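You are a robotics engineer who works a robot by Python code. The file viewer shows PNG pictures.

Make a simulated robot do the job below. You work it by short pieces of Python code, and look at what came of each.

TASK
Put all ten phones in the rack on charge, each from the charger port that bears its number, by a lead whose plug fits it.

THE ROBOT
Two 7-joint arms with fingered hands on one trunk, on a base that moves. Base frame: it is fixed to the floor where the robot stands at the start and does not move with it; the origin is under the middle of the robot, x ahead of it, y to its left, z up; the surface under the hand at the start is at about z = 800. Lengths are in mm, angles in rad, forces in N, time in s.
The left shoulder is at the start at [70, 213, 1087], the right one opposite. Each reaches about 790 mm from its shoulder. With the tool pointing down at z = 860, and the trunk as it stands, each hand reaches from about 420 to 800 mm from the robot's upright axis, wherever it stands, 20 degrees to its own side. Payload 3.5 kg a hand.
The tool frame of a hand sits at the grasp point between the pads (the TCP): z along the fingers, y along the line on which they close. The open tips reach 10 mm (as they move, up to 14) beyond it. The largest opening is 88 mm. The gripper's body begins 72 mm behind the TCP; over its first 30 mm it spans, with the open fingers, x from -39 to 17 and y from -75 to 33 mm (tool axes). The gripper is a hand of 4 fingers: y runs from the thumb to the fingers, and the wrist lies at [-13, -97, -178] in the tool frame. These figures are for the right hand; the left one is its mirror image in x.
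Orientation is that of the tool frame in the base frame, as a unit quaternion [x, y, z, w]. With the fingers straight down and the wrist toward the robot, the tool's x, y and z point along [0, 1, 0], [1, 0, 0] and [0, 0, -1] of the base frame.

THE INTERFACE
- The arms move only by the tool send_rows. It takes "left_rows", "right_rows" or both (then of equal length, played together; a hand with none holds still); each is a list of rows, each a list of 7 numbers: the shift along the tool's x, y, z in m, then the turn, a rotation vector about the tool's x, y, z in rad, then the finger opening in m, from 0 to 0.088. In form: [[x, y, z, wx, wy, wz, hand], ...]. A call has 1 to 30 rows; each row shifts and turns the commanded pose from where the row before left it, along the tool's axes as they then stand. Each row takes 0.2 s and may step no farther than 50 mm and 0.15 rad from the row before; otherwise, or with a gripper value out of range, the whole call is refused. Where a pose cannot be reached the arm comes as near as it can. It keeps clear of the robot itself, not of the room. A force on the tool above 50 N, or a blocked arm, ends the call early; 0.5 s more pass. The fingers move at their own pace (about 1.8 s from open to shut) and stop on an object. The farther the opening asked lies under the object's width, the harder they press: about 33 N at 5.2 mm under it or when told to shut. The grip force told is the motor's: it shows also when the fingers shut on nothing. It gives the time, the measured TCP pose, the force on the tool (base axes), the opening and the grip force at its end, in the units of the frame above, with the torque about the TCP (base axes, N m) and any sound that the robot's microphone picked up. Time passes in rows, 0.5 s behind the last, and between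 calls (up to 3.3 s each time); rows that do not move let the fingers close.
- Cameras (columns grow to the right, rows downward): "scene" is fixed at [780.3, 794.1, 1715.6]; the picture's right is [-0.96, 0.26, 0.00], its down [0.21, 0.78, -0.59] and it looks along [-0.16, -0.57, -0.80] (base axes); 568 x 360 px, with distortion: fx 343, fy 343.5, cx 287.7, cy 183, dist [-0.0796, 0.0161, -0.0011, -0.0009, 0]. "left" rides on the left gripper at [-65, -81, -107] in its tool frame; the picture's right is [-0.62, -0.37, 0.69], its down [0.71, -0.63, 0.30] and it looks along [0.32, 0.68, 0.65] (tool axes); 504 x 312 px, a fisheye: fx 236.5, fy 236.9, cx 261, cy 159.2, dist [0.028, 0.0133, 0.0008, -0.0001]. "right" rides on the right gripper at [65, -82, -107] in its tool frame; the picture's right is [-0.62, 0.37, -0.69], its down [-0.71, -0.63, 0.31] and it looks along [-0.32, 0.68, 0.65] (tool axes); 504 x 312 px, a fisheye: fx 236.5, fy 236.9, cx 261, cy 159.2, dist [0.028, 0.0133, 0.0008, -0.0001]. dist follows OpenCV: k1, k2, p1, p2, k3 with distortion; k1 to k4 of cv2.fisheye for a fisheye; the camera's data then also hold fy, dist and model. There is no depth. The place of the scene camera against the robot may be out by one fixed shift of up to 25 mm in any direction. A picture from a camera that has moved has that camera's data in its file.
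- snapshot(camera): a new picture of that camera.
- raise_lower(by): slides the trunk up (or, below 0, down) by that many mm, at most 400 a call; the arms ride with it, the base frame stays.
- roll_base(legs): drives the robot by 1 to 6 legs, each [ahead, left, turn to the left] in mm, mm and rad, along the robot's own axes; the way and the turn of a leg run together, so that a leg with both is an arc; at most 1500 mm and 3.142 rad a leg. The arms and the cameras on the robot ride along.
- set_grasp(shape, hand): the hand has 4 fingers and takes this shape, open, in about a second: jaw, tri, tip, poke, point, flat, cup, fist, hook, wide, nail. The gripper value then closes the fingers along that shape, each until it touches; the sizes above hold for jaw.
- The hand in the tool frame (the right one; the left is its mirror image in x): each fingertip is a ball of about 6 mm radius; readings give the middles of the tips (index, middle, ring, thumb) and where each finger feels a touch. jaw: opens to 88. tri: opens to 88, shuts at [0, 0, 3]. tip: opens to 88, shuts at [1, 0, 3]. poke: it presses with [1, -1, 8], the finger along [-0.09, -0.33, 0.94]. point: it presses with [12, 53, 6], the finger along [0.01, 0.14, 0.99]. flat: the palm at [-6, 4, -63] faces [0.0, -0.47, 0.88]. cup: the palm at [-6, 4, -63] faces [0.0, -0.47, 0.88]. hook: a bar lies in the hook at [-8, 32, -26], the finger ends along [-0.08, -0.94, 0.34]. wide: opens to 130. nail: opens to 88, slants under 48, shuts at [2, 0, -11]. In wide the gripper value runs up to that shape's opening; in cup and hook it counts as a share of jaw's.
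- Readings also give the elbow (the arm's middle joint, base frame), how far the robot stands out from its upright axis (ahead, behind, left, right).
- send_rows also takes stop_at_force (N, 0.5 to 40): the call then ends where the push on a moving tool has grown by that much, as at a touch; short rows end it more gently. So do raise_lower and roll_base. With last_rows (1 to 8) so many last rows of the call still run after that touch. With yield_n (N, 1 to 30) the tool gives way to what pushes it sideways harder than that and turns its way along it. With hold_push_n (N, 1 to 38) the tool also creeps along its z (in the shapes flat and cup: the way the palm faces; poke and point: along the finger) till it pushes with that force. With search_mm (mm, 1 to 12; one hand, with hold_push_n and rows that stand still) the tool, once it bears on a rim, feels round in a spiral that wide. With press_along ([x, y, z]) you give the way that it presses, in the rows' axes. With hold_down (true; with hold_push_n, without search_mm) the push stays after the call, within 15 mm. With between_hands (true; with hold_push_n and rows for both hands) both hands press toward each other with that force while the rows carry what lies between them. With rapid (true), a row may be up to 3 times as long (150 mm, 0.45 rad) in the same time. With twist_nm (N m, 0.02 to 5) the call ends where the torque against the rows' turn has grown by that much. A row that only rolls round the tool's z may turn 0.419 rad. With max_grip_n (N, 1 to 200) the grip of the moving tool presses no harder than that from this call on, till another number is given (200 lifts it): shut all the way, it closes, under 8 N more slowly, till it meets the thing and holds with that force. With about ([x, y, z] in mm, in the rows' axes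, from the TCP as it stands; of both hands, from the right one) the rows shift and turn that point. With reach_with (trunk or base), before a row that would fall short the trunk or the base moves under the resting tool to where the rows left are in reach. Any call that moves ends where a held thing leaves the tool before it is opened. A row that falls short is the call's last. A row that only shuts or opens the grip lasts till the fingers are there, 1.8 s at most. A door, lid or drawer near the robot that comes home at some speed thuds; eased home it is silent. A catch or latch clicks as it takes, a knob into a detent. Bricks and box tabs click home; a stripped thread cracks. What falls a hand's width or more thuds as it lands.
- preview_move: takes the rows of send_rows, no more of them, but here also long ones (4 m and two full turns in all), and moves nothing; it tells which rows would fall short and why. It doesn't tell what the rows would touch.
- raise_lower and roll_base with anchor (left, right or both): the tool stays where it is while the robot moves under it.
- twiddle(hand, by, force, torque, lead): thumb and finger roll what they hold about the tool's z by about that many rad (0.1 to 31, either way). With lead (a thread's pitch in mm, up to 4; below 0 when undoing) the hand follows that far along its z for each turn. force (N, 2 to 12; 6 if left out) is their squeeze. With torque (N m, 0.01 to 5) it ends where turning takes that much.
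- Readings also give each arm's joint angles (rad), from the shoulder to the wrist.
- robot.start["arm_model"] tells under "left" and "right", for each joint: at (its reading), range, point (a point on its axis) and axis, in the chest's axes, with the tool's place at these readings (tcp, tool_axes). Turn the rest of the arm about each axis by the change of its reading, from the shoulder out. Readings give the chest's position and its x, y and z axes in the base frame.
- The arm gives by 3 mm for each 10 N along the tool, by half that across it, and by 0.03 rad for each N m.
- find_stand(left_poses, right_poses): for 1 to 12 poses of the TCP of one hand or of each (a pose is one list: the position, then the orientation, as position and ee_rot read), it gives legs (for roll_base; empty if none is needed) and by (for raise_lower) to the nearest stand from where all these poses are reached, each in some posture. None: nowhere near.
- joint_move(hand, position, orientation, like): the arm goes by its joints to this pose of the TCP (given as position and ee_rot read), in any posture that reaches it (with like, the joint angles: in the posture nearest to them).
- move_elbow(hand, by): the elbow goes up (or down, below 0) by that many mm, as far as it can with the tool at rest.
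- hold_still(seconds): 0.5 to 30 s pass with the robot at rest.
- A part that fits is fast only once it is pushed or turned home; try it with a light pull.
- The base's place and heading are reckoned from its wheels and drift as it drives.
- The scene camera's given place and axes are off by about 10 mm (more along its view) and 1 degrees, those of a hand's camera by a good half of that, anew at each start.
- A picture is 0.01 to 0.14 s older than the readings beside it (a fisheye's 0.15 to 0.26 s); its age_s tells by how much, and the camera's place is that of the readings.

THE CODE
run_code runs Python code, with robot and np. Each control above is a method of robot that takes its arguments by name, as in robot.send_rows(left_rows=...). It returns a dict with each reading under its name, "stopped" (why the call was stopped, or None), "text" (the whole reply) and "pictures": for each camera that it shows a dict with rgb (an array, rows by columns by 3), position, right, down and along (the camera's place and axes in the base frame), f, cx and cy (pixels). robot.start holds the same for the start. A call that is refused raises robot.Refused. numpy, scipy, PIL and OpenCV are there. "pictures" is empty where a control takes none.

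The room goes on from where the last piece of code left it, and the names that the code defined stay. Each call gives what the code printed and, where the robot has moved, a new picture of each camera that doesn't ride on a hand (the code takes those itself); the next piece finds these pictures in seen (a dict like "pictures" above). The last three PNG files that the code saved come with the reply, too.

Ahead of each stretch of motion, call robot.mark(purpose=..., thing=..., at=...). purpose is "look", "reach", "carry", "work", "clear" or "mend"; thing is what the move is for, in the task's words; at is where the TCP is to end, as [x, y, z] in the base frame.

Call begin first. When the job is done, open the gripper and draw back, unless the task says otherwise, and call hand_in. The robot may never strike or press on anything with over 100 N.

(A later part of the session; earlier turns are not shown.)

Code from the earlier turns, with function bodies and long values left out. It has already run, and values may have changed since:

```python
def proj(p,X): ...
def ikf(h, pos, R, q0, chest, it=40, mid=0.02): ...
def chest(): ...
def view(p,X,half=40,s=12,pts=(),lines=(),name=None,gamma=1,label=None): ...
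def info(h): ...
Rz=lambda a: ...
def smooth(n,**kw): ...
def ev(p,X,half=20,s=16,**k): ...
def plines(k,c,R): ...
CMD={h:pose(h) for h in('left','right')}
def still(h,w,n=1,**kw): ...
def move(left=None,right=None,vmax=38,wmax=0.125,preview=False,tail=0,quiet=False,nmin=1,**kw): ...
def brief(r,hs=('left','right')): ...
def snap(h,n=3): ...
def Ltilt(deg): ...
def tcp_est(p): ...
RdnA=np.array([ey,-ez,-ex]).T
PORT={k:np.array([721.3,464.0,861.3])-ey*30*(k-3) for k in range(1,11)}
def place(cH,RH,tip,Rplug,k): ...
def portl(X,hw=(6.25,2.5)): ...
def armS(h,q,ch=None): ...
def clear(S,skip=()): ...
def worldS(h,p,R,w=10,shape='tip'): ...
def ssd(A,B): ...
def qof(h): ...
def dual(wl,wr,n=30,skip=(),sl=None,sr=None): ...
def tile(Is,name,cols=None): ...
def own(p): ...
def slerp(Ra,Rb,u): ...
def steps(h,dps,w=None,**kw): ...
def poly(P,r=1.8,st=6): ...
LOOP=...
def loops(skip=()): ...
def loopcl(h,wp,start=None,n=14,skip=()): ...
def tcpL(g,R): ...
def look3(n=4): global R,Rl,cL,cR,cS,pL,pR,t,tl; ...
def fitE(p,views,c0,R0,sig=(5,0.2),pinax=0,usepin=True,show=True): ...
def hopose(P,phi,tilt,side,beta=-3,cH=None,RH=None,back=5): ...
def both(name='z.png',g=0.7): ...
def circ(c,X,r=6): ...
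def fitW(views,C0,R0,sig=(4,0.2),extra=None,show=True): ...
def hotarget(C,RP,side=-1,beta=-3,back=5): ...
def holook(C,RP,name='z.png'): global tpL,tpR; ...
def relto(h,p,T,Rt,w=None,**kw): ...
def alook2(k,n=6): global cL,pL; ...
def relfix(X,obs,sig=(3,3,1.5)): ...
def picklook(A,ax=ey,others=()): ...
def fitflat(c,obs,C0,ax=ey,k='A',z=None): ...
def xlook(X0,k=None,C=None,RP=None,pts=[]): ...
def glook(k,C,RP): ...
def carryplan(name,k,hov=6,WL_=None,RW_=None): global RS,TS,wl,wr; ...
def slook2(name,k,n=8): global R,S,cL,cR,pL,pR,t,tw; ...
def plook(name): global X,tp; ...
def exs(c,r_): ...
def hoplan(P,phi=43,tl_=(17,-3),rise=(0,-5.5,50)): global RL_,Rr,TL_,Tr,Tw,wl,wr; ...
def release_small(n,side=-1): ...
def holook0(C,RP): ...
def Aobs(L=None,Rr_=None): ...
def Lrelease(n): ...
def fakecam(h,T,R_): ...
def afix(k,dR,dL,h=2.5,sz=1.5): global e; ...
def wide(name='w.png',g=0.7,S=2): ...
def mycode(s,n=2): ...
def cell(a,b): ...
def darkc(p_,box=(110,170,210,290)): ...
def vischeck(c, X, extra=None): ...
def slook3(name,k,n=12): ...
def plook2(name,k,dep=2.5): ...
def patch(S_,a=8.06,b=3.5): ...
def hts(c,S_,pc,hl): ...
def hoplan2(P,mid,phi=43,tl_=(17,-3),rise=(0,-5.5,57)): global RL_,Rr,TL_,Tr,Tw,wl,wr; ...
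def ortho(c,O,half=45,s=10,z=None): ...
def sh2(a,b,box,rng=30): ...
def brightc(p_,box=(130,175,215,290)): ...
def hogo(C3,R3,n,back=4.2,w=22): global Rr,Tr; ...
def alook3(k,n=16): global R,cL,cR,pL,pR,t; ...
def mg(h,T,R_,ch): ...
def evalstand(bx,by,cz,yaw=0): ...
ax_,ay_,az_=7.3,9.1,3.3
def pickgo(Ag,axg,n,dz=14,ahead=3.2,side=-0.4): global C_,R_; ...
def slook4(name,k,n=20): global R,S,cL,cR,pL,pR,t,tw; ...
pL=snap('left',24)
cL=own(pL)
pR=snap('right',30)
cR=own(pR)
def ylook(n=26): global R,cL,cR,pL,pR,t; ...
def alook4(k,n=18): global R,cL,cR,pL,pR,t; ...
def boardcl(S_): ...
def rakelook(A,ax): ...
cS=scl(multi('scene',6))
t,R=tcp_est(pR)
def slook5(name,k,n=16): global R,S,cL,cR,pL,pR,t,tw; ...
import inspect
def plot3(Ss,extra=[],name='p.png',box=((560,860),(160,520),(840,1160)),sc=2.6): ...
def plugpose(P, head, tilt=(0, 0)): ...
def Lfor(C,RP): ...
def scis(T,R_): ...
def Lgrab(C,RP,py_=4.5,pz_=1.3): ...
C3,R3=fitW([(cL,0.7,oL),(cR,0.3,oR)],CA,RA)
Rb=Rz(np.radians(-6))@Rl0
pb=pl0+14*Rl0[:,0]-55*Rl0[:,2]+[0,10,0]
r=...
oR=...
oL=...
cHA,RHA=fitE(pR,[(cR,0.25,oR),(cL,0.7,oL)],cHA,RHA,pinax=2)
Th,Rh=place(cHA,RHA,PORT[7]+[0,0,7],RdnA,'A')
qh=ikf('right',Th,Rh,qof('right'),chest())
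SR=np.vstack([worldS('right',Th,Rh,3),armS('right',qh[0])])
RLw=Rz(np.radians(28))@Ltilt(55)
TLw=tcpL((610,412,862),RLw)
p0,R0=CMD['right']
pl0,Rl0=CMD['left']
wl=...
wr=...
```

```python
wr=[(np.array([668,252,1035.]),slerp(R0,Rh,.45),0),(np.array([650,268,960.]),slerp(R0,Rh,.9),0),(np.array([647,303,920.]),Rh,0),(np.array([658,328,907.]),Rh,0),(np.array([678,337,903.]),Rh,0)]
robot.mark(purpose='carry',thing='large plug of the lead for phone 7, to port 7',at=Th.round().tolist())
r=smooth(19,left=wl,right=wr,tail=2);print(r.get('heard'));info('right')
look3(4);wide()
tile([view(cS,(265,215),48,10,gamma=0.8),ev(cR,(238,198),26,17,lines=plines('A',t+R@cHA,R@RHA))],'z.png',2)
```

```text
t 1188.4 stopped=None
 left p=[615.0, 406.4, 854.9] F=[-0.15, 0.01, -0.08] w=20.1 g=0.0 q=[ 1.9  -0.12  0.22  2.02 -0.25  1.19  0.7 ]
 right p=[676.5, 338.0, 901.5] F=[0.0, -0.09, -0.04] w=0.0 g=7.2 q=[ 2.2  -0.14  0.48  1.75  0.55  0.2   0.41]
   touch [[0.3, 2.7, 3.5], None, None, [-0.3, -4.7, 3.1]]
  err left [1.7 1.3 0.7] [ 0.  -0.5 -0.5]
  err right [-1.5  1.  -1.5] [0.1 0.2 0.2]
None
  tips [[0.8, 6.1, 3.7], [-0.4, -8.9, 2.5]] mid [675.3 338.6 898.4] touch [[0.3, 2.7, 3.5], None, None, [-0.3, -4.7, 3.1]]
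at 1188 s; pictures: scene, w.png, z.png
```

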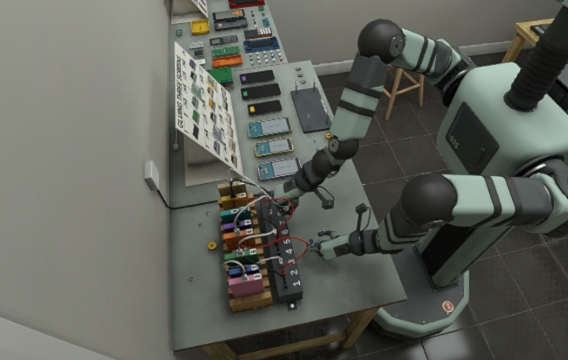

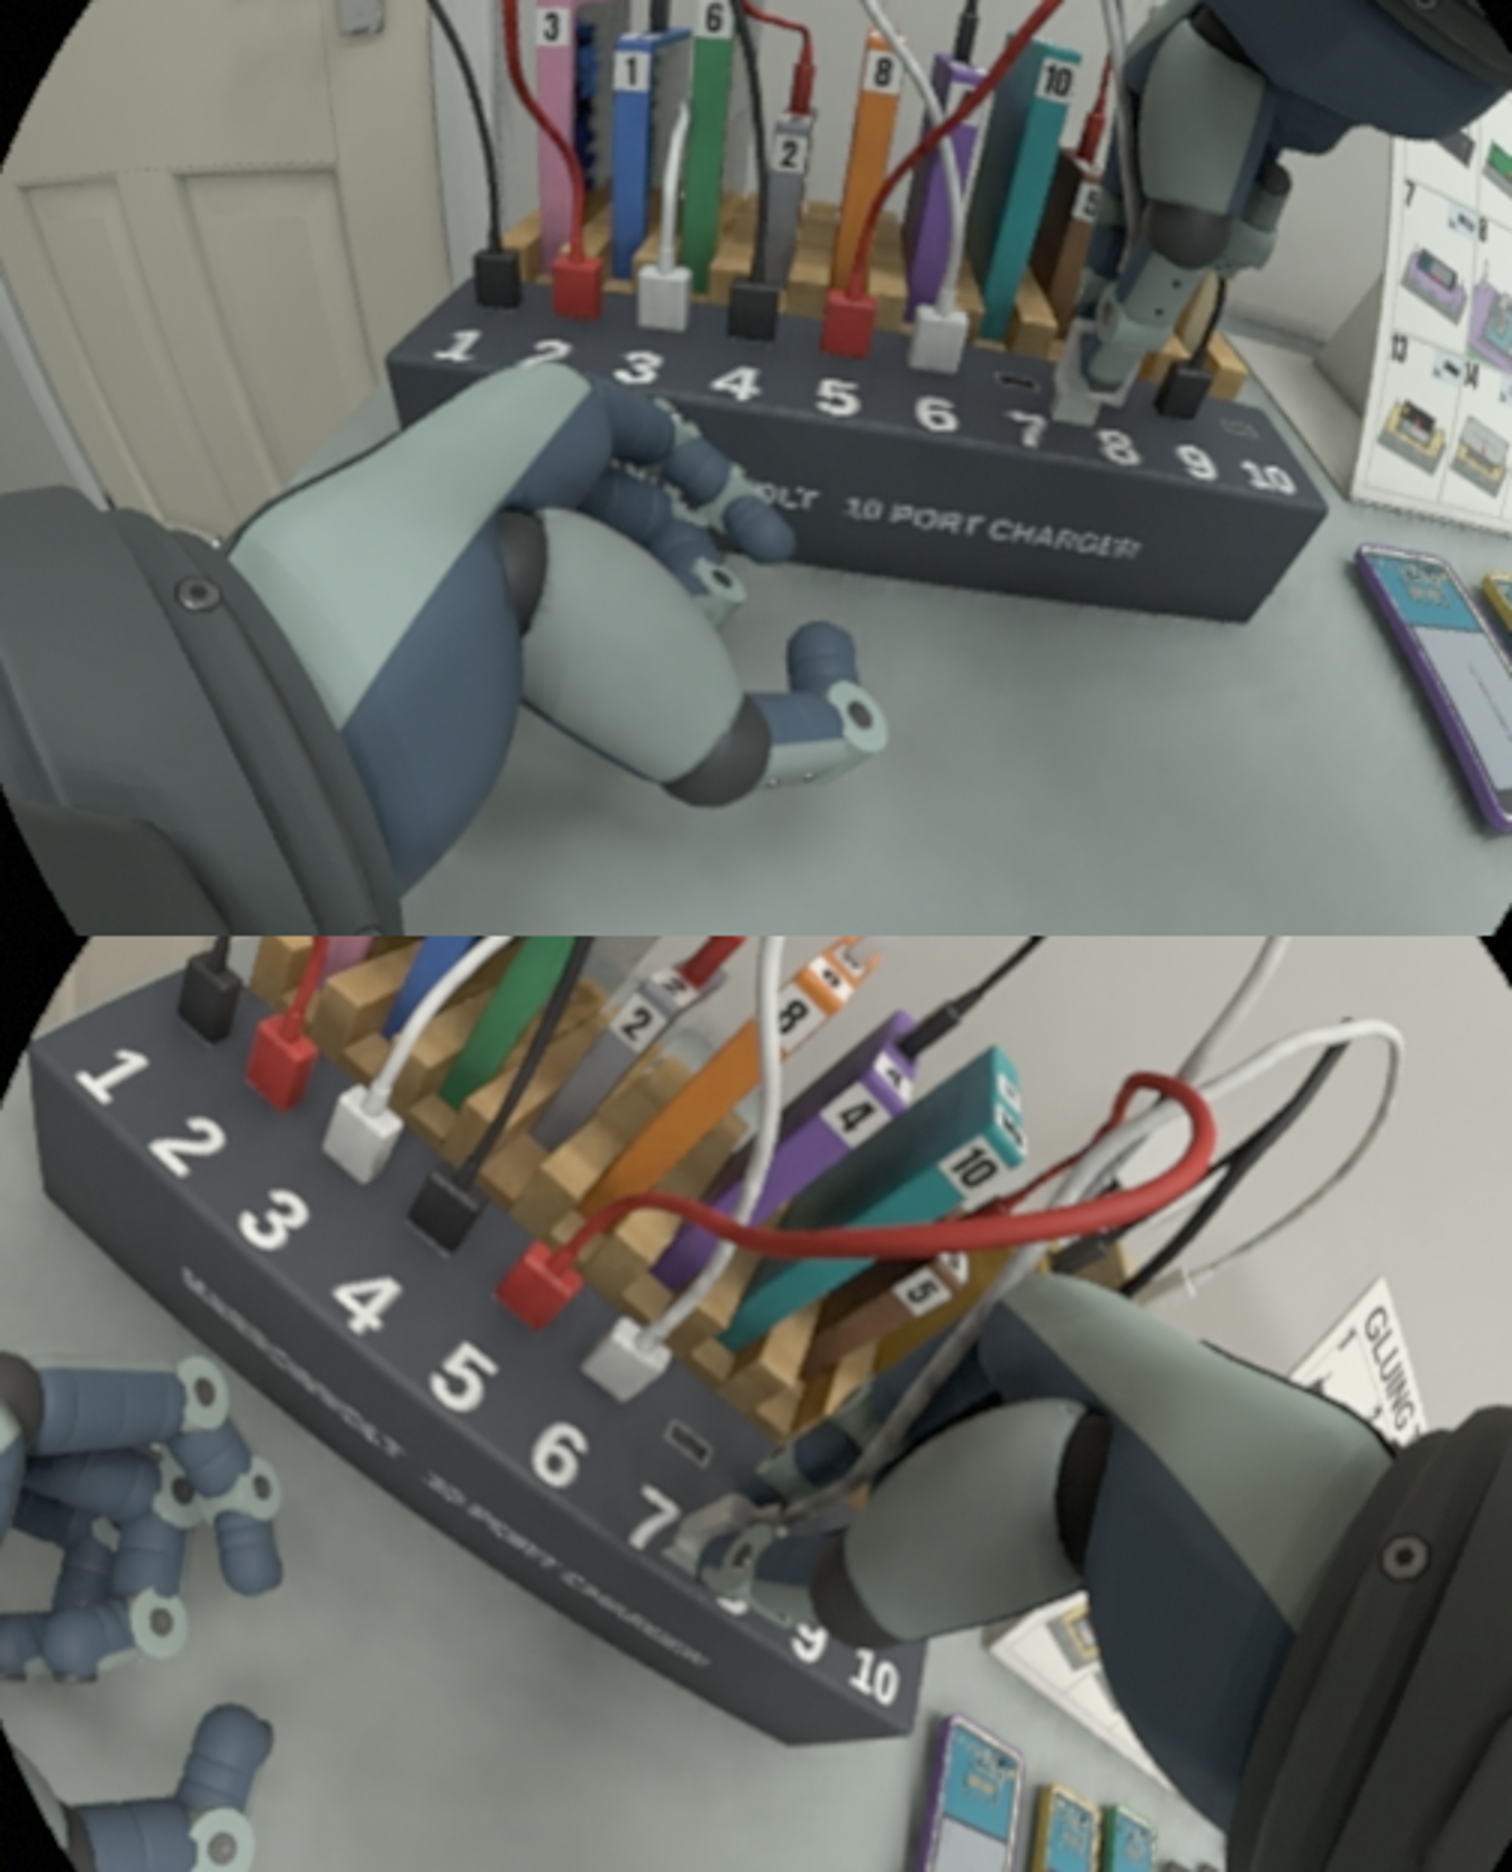

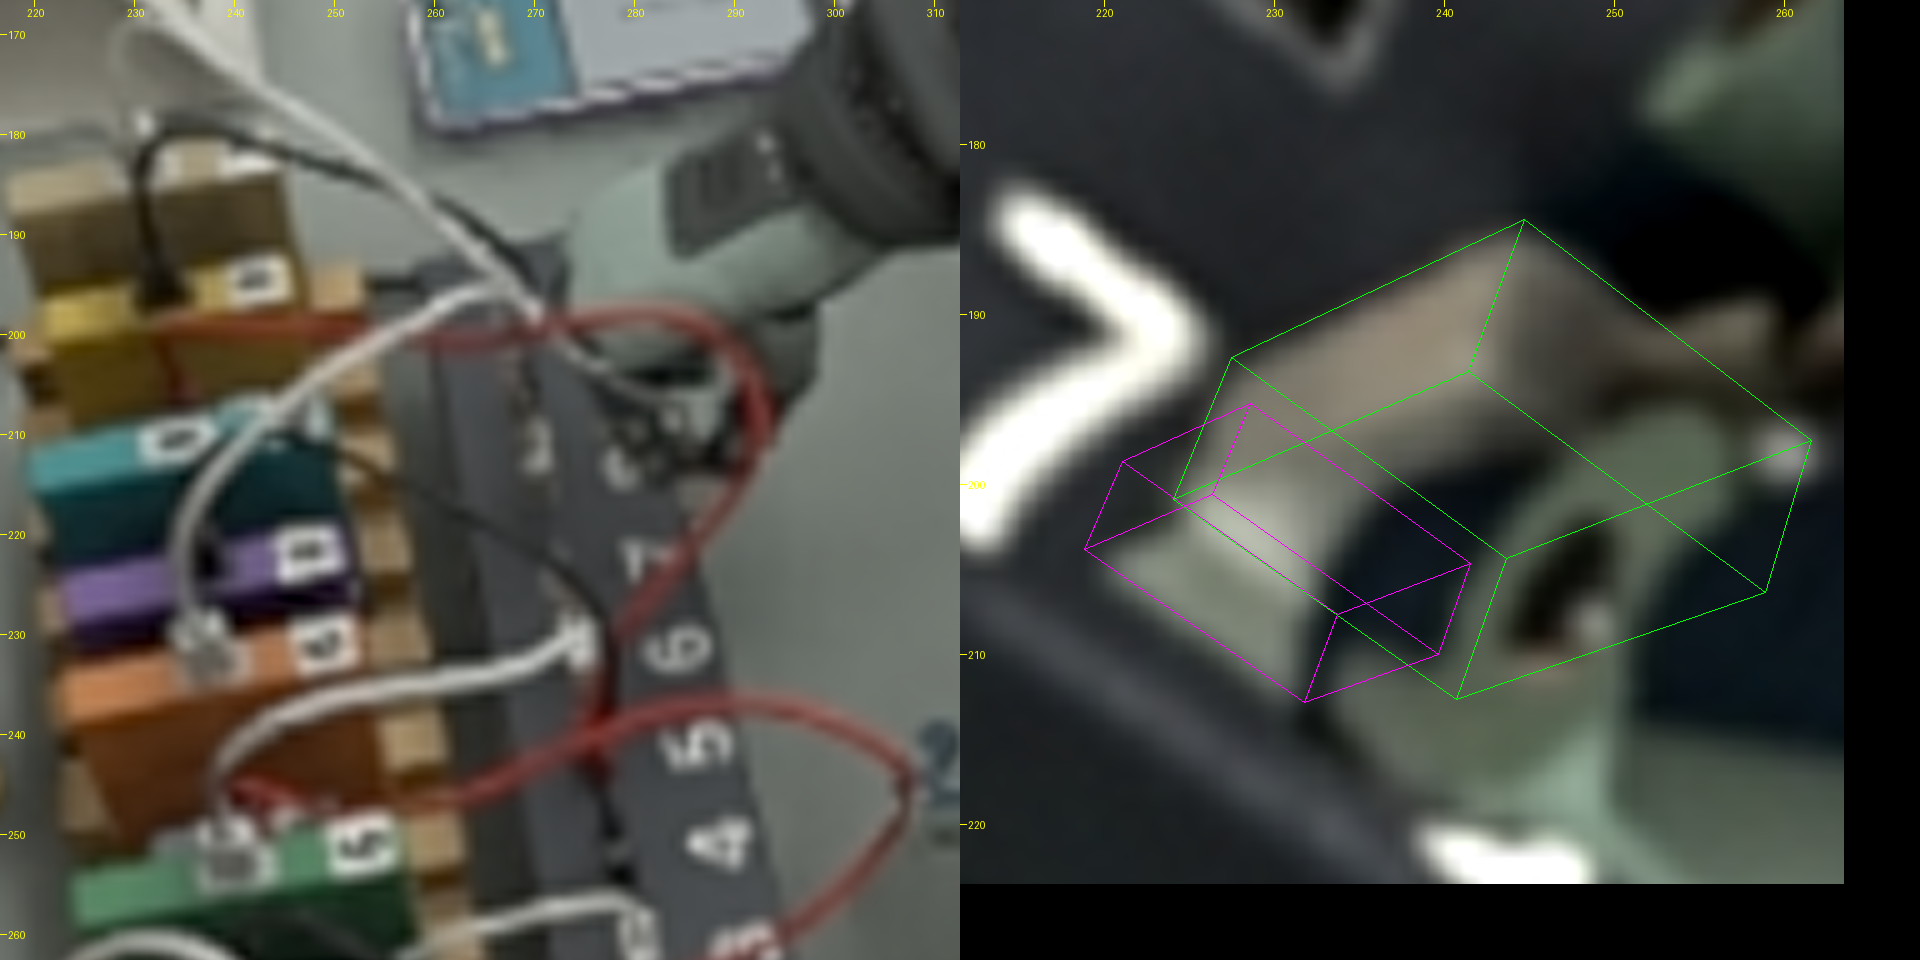

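```python
look3(12)
ls=[portl(PORT[7])];X=t+R@(cHA+RHA[:,1]*14)
tile([ev(cR,PORT[7],14,33,lines=ls),ev(cL,PORT[7],12,38,lines=ls),ev(cL,X,18,25,lines=plines('A',t+R@cHA,R@RHA)),ev(cL,X,18,25)],'z.png',2)
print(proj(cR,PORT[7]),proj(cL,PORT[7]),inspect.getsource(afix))
```

```text
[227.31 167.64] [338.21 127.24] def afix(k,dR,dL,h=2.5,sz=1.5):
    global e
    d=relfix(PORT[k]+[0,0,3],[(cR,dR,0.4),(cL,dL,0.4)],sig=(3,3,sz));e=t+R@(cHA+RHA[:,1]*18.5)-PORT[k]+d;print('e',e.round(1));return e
at 1188 s; pictures: z.png
```

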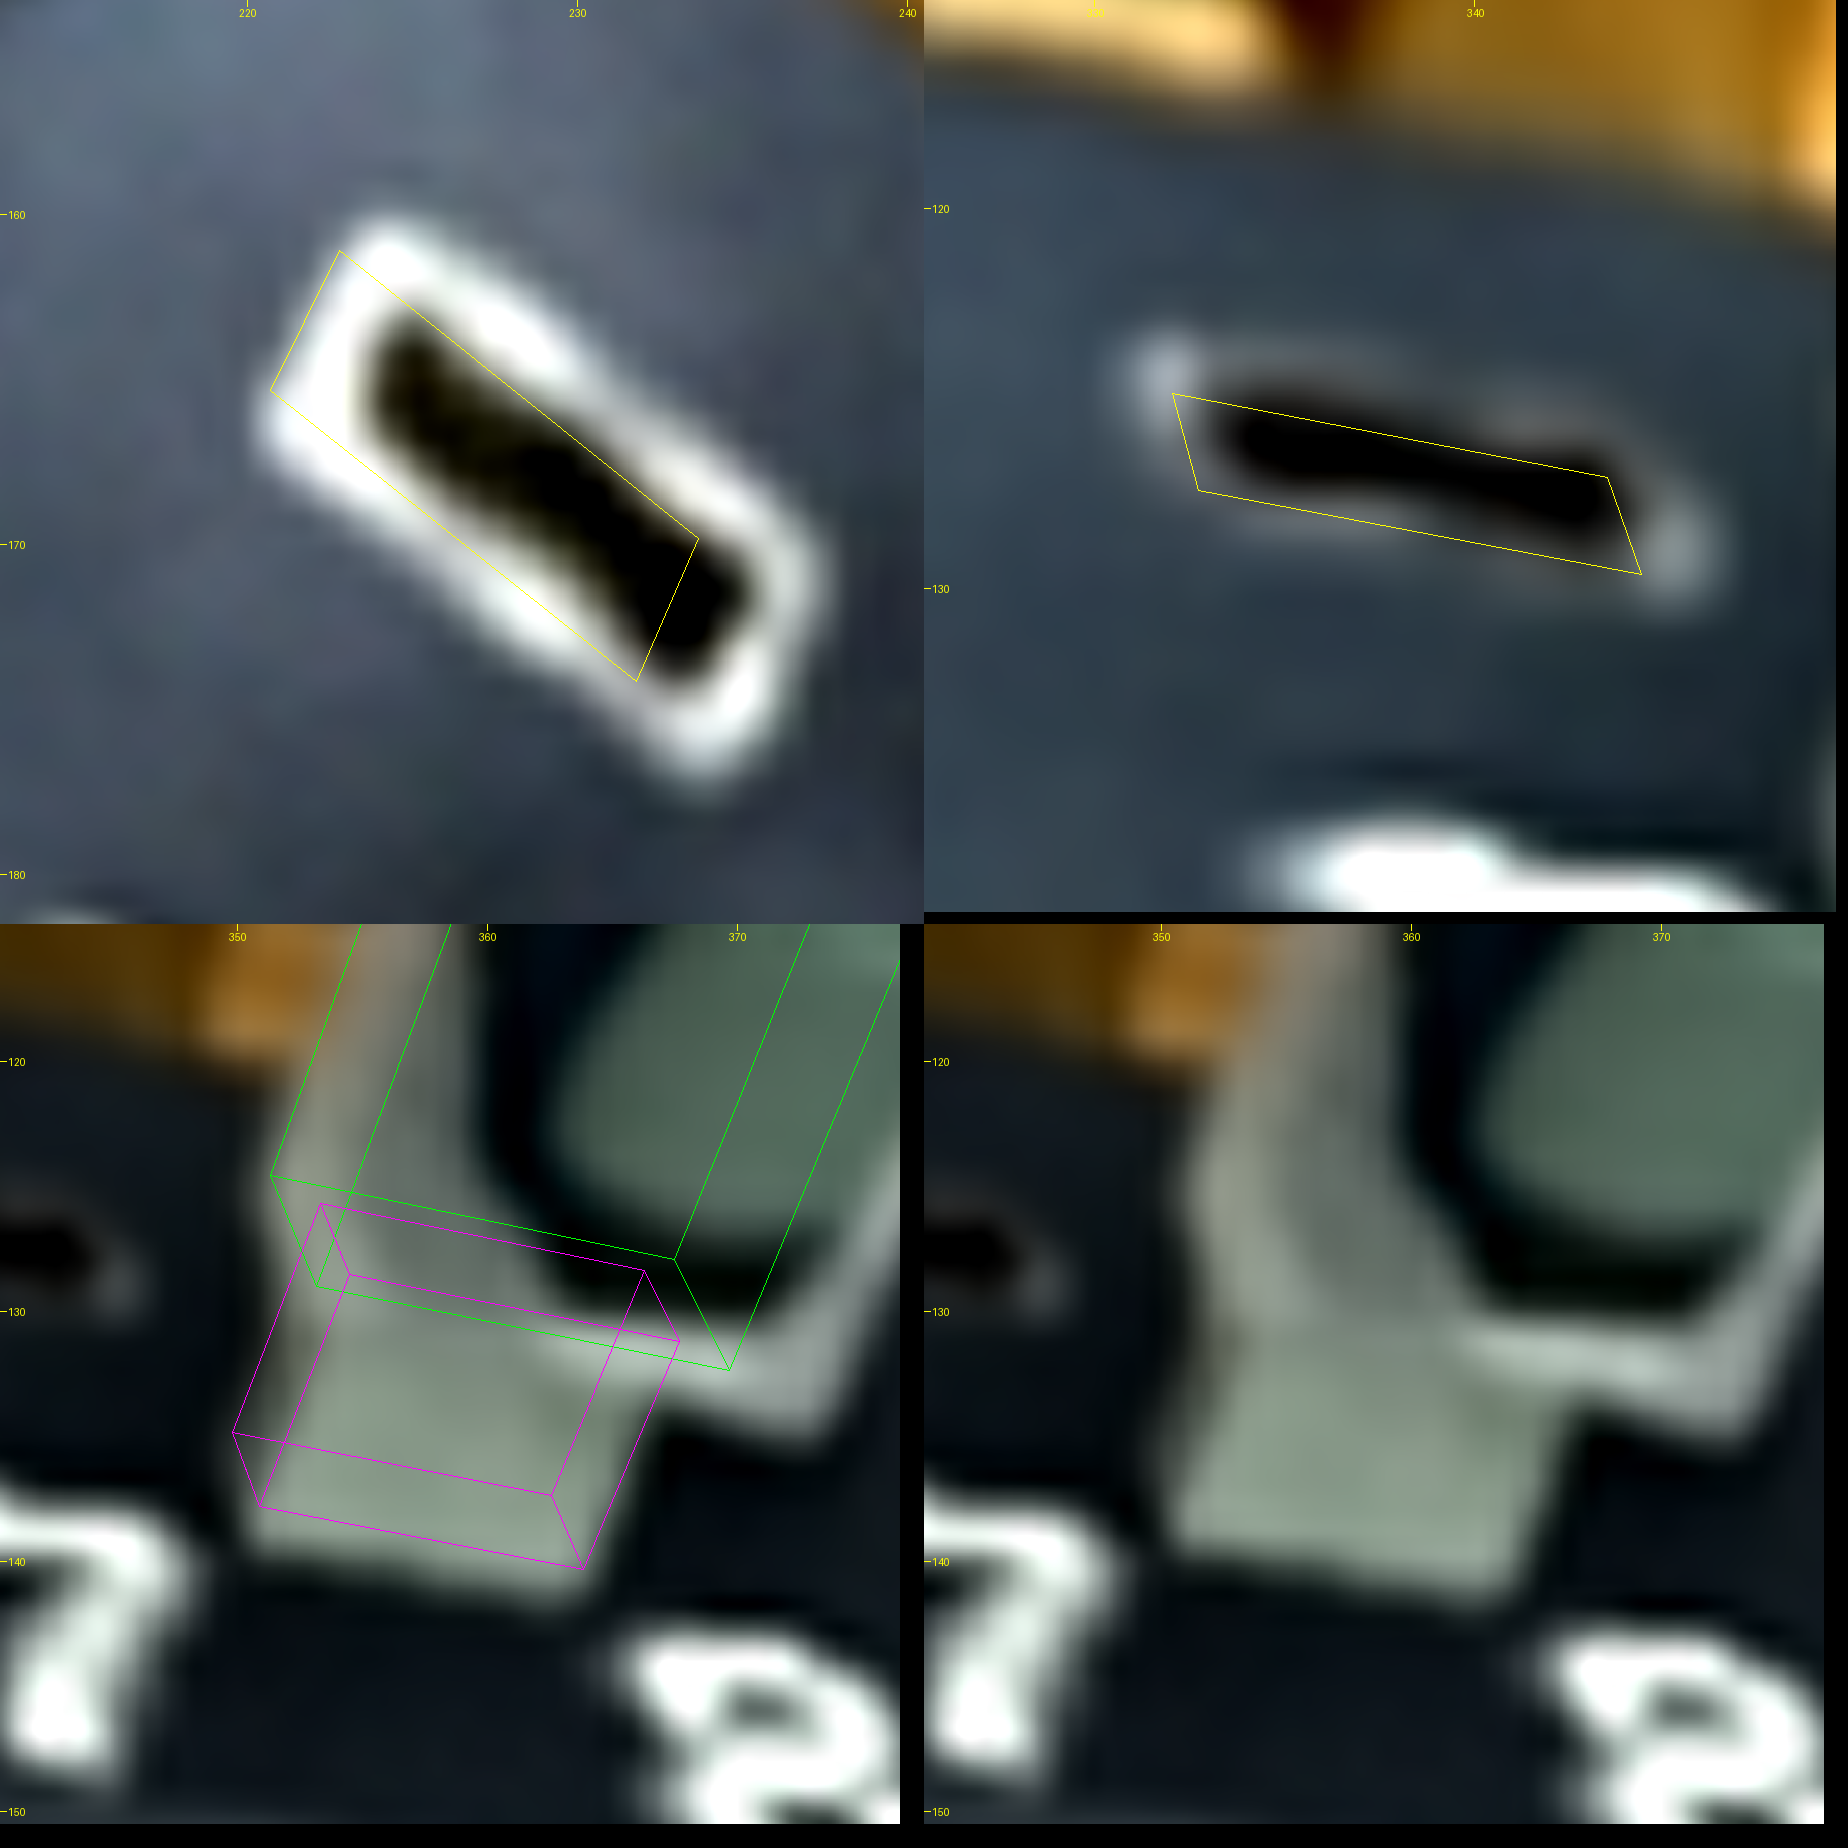

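```python
d=relfix(PORT[7]+[0,0,3],[(cR,(-1.0,-0.2),0.4),(cL,(-0.4,1.8),0.5)],sig=(3,3,1.5))
off=CMD['right'][0]-t;Tg=Th+off*0.8-d+[0,0,-1];print(off,Tg)
r=move(right=[(Tg+[-14,-1,5],Rh,0),(Tg+[-3,0,2],Rh,0),(Tg,Rh,0)],nmin=9,tail=4);print(r.get('heard'));info('right')
def alook5(k,n=18):
    global pR,cR,pL,cL,t,R
    pR=snap('right',n);cR=own(pR);pL=snap('left',n);cL=own(pL);t,R=tcp_est(pR);X=PORT[k]+[0,0,5];ls=[portl(PORT[k])]+plines('A',t+R@cHA,R@RHA)
    print('tip-port',(t+R@(cHA+RHA[:,1]*18.5)-PORT[k]).round(1),'port px',proj(cR,PORT[k]).round(1),proj(cL,PORT[k]).round(1))
    tile([view(cR,(230,203),18,26,gamma=0.5),view(cL,X,15,31,gamma=0.5),view(cR,(230,203),18,26,gamma=0.5,lines=ls),view(cL,X,15,31,gamma=0.5,lines=ls)],'z.png',2)
alook5(7);wide()
for c in (cR,cL): print(np.stack([proj(c,PORT[7]+e_)-proj(c,PORT[7]) for e_ in np.eye(3)],1))
```

```text
fix [ 1.  -0.1 -2.1] sd [0.9 0.5 0.8] res [ 0.1  0.7 -0.6 -1.1]
[ 1.45 -1.08  0.74] [717.25 340.92 895.19]
t 1191.1 stopped=None
 right p=[716.0, 341.3, 893.6] F=[-0.26, 0.01, -0.04] w=0.0 g=6.2 q=[ 2.11 -0.16  0.44  1.55  0.52  0.12  0.33]
   touch [[0.2, 3.9, 4.2], None, None, [0.0, -5.3, 3.3]]
  err right [-1.3  0.4 -1.6] [0.1 0.2 0.1]
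None
  tips [[0.8, 6.1, 3.7], [-0.4, -8.9, 2.5]] mid [714.8 341.9 890.5] touch [[0.2, 3.9, 4.2], None, None, [0.0, -5.3, 3.3]]
tip-port [-0.7 -0.1  7.5] port px [220.9 207.2] [338.1 127.3]
[[ 0.42 -1.06  0.75]
 [-1.14 -0.68 -0.3 ]]
[[-0.2  -0.92  0.28]
 [-0.52 -0.16 -0.83]]
at 1191 s; pictures: scene, z.png, w.png
```

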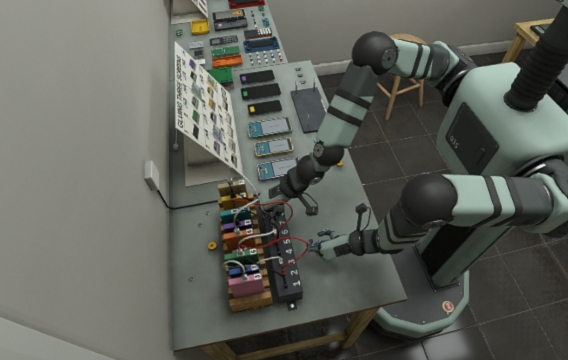

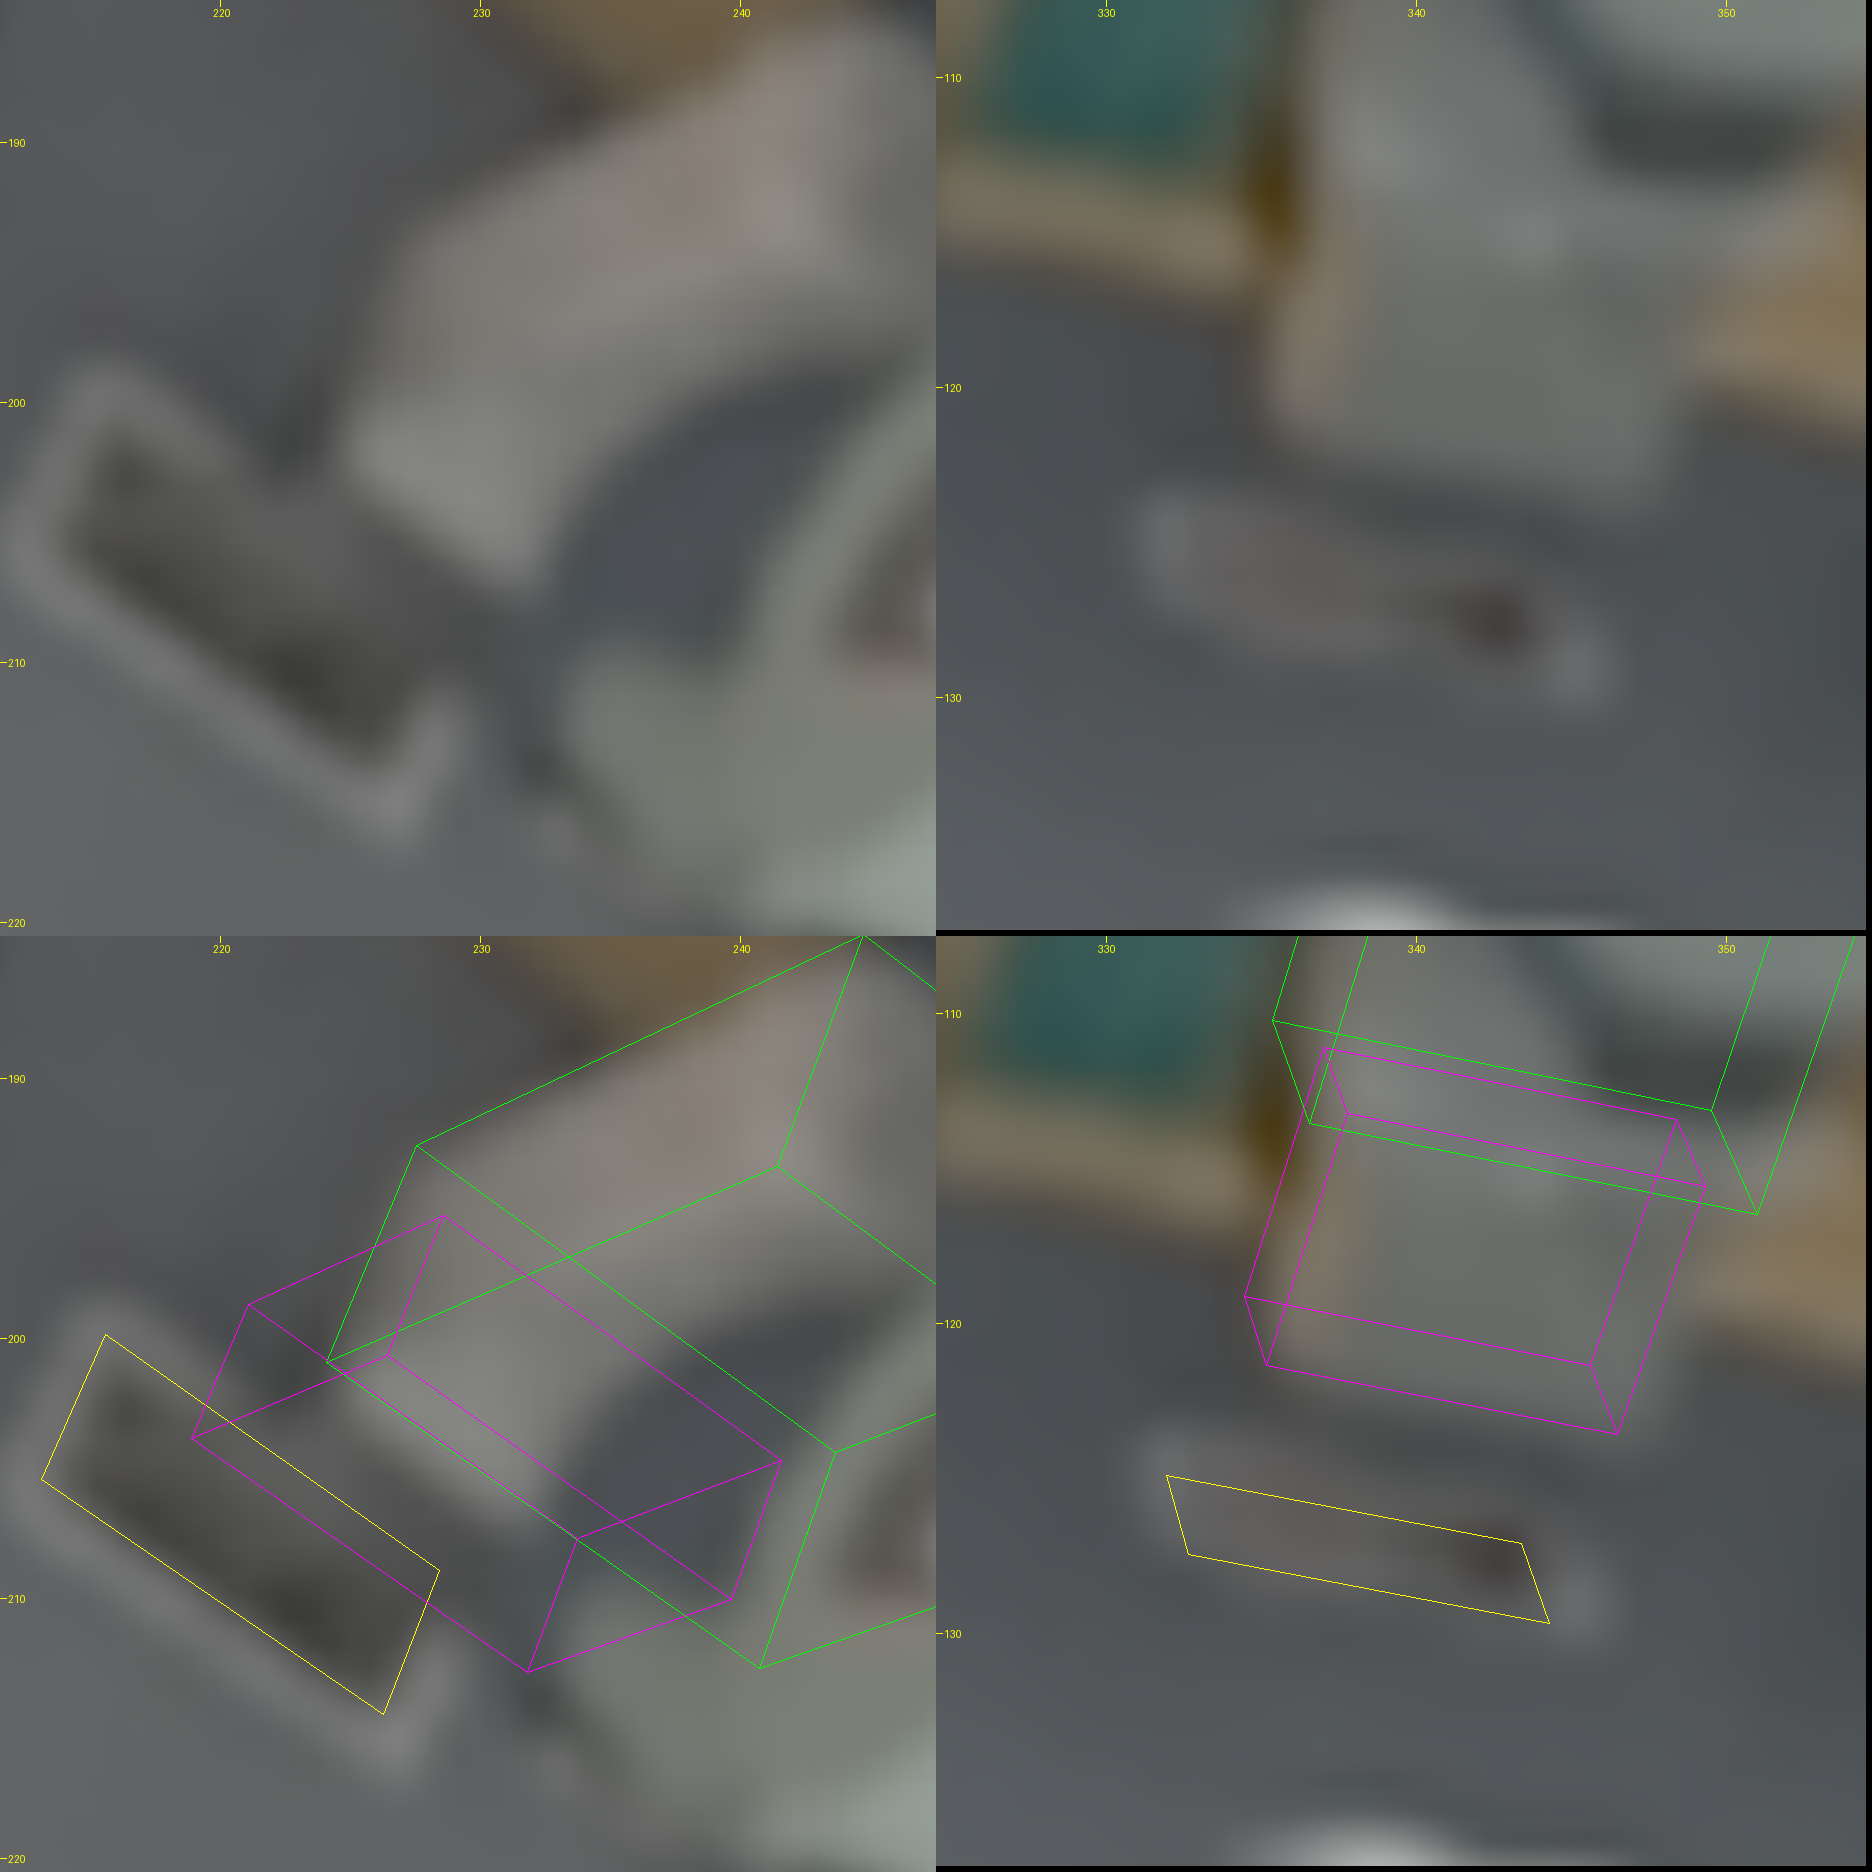

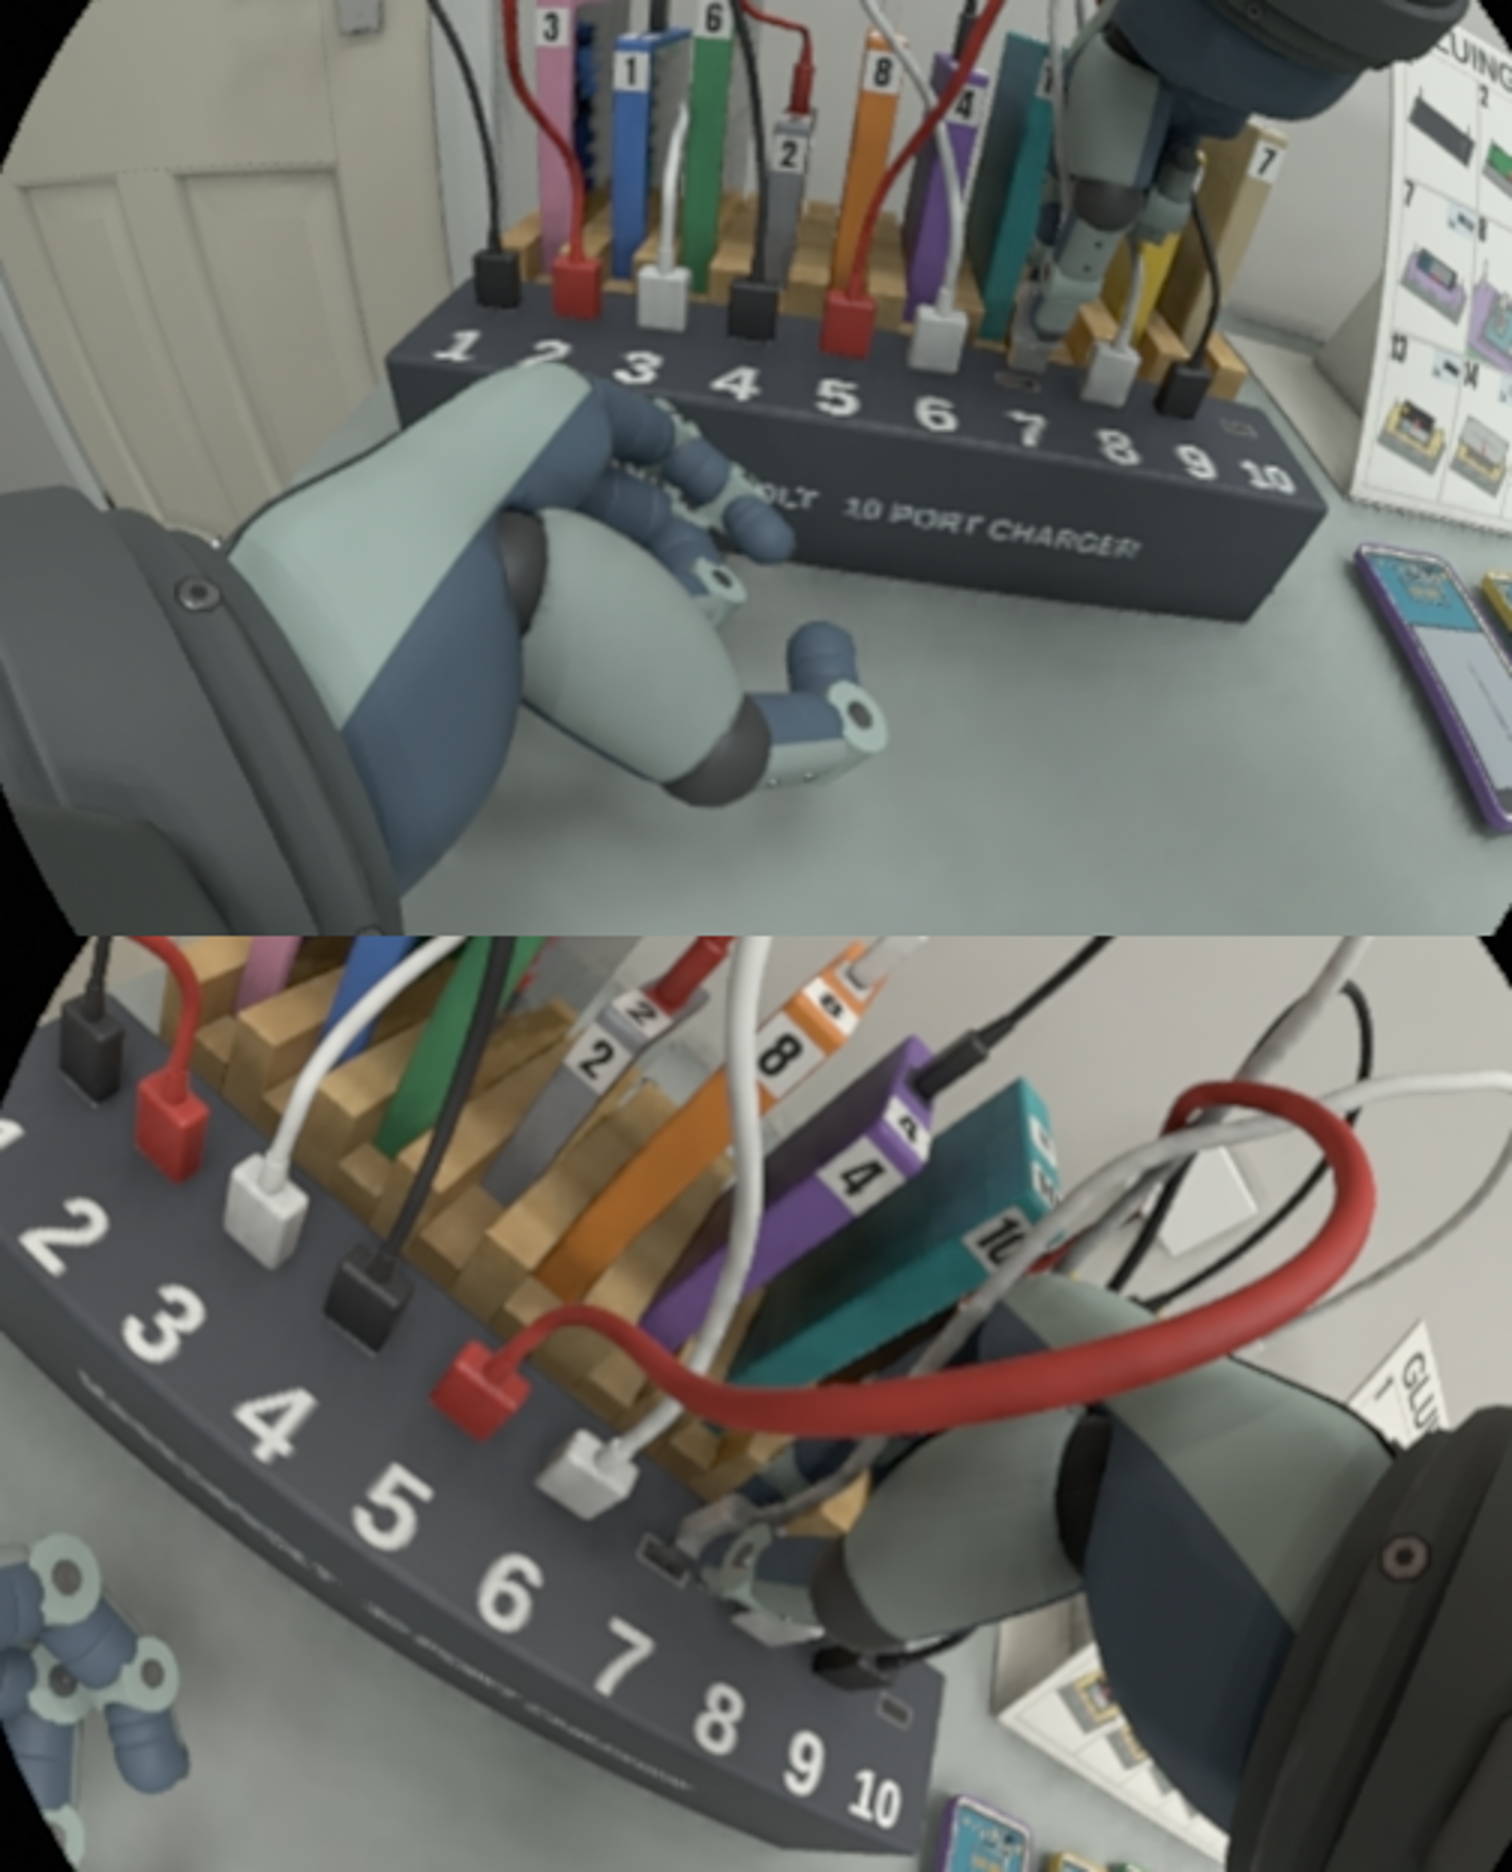

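```python
e=afix(7,(0.5,0.6),(0.4,1.0),sz=1.5)
robot.mark(purpose='work',thing='large plug into charger port 7',at=(Th-[0,0,16]).round().tolist())
r=steps('right',[[-e[0]/2,-e[1]/2,-(e[2]-2.0)/2]]*2+[[0,0,0]]*4,0);alook5(7)
```

```text
fix [ 0.3 -1.  -1. ] sd [0.5 0.4 0.6] res [-0.3  0.   0.3 -0.4]
e [-0.4 -1.   6.4]
t 1192.4 stopped=None
 right p=[717.8, 342.8, 890.2] F=[0.49, 0.21, 1.19] w=0.0 g=6.3 q=[ 2.1  -0.16  0.44  1.54  0.52  0.12  0.33]
   touch [[-0.2, 2.9, 3.9], None, None, [0.0, -4.4, 3.5]]
  tips [[0.8, 6.1, 3.7], [-0.4, -8.9, 2.5]] mid [716.6 343.4 887.1] touch [[-0.2, 2.9, 3.9], None, None, [0.0, -4.4, 3.5]]
tip-port [0.4 0.9 3.3] port px [224.6 208. ] [338.2 127.2]
at 1192 s; pictures: scene, z.png
```

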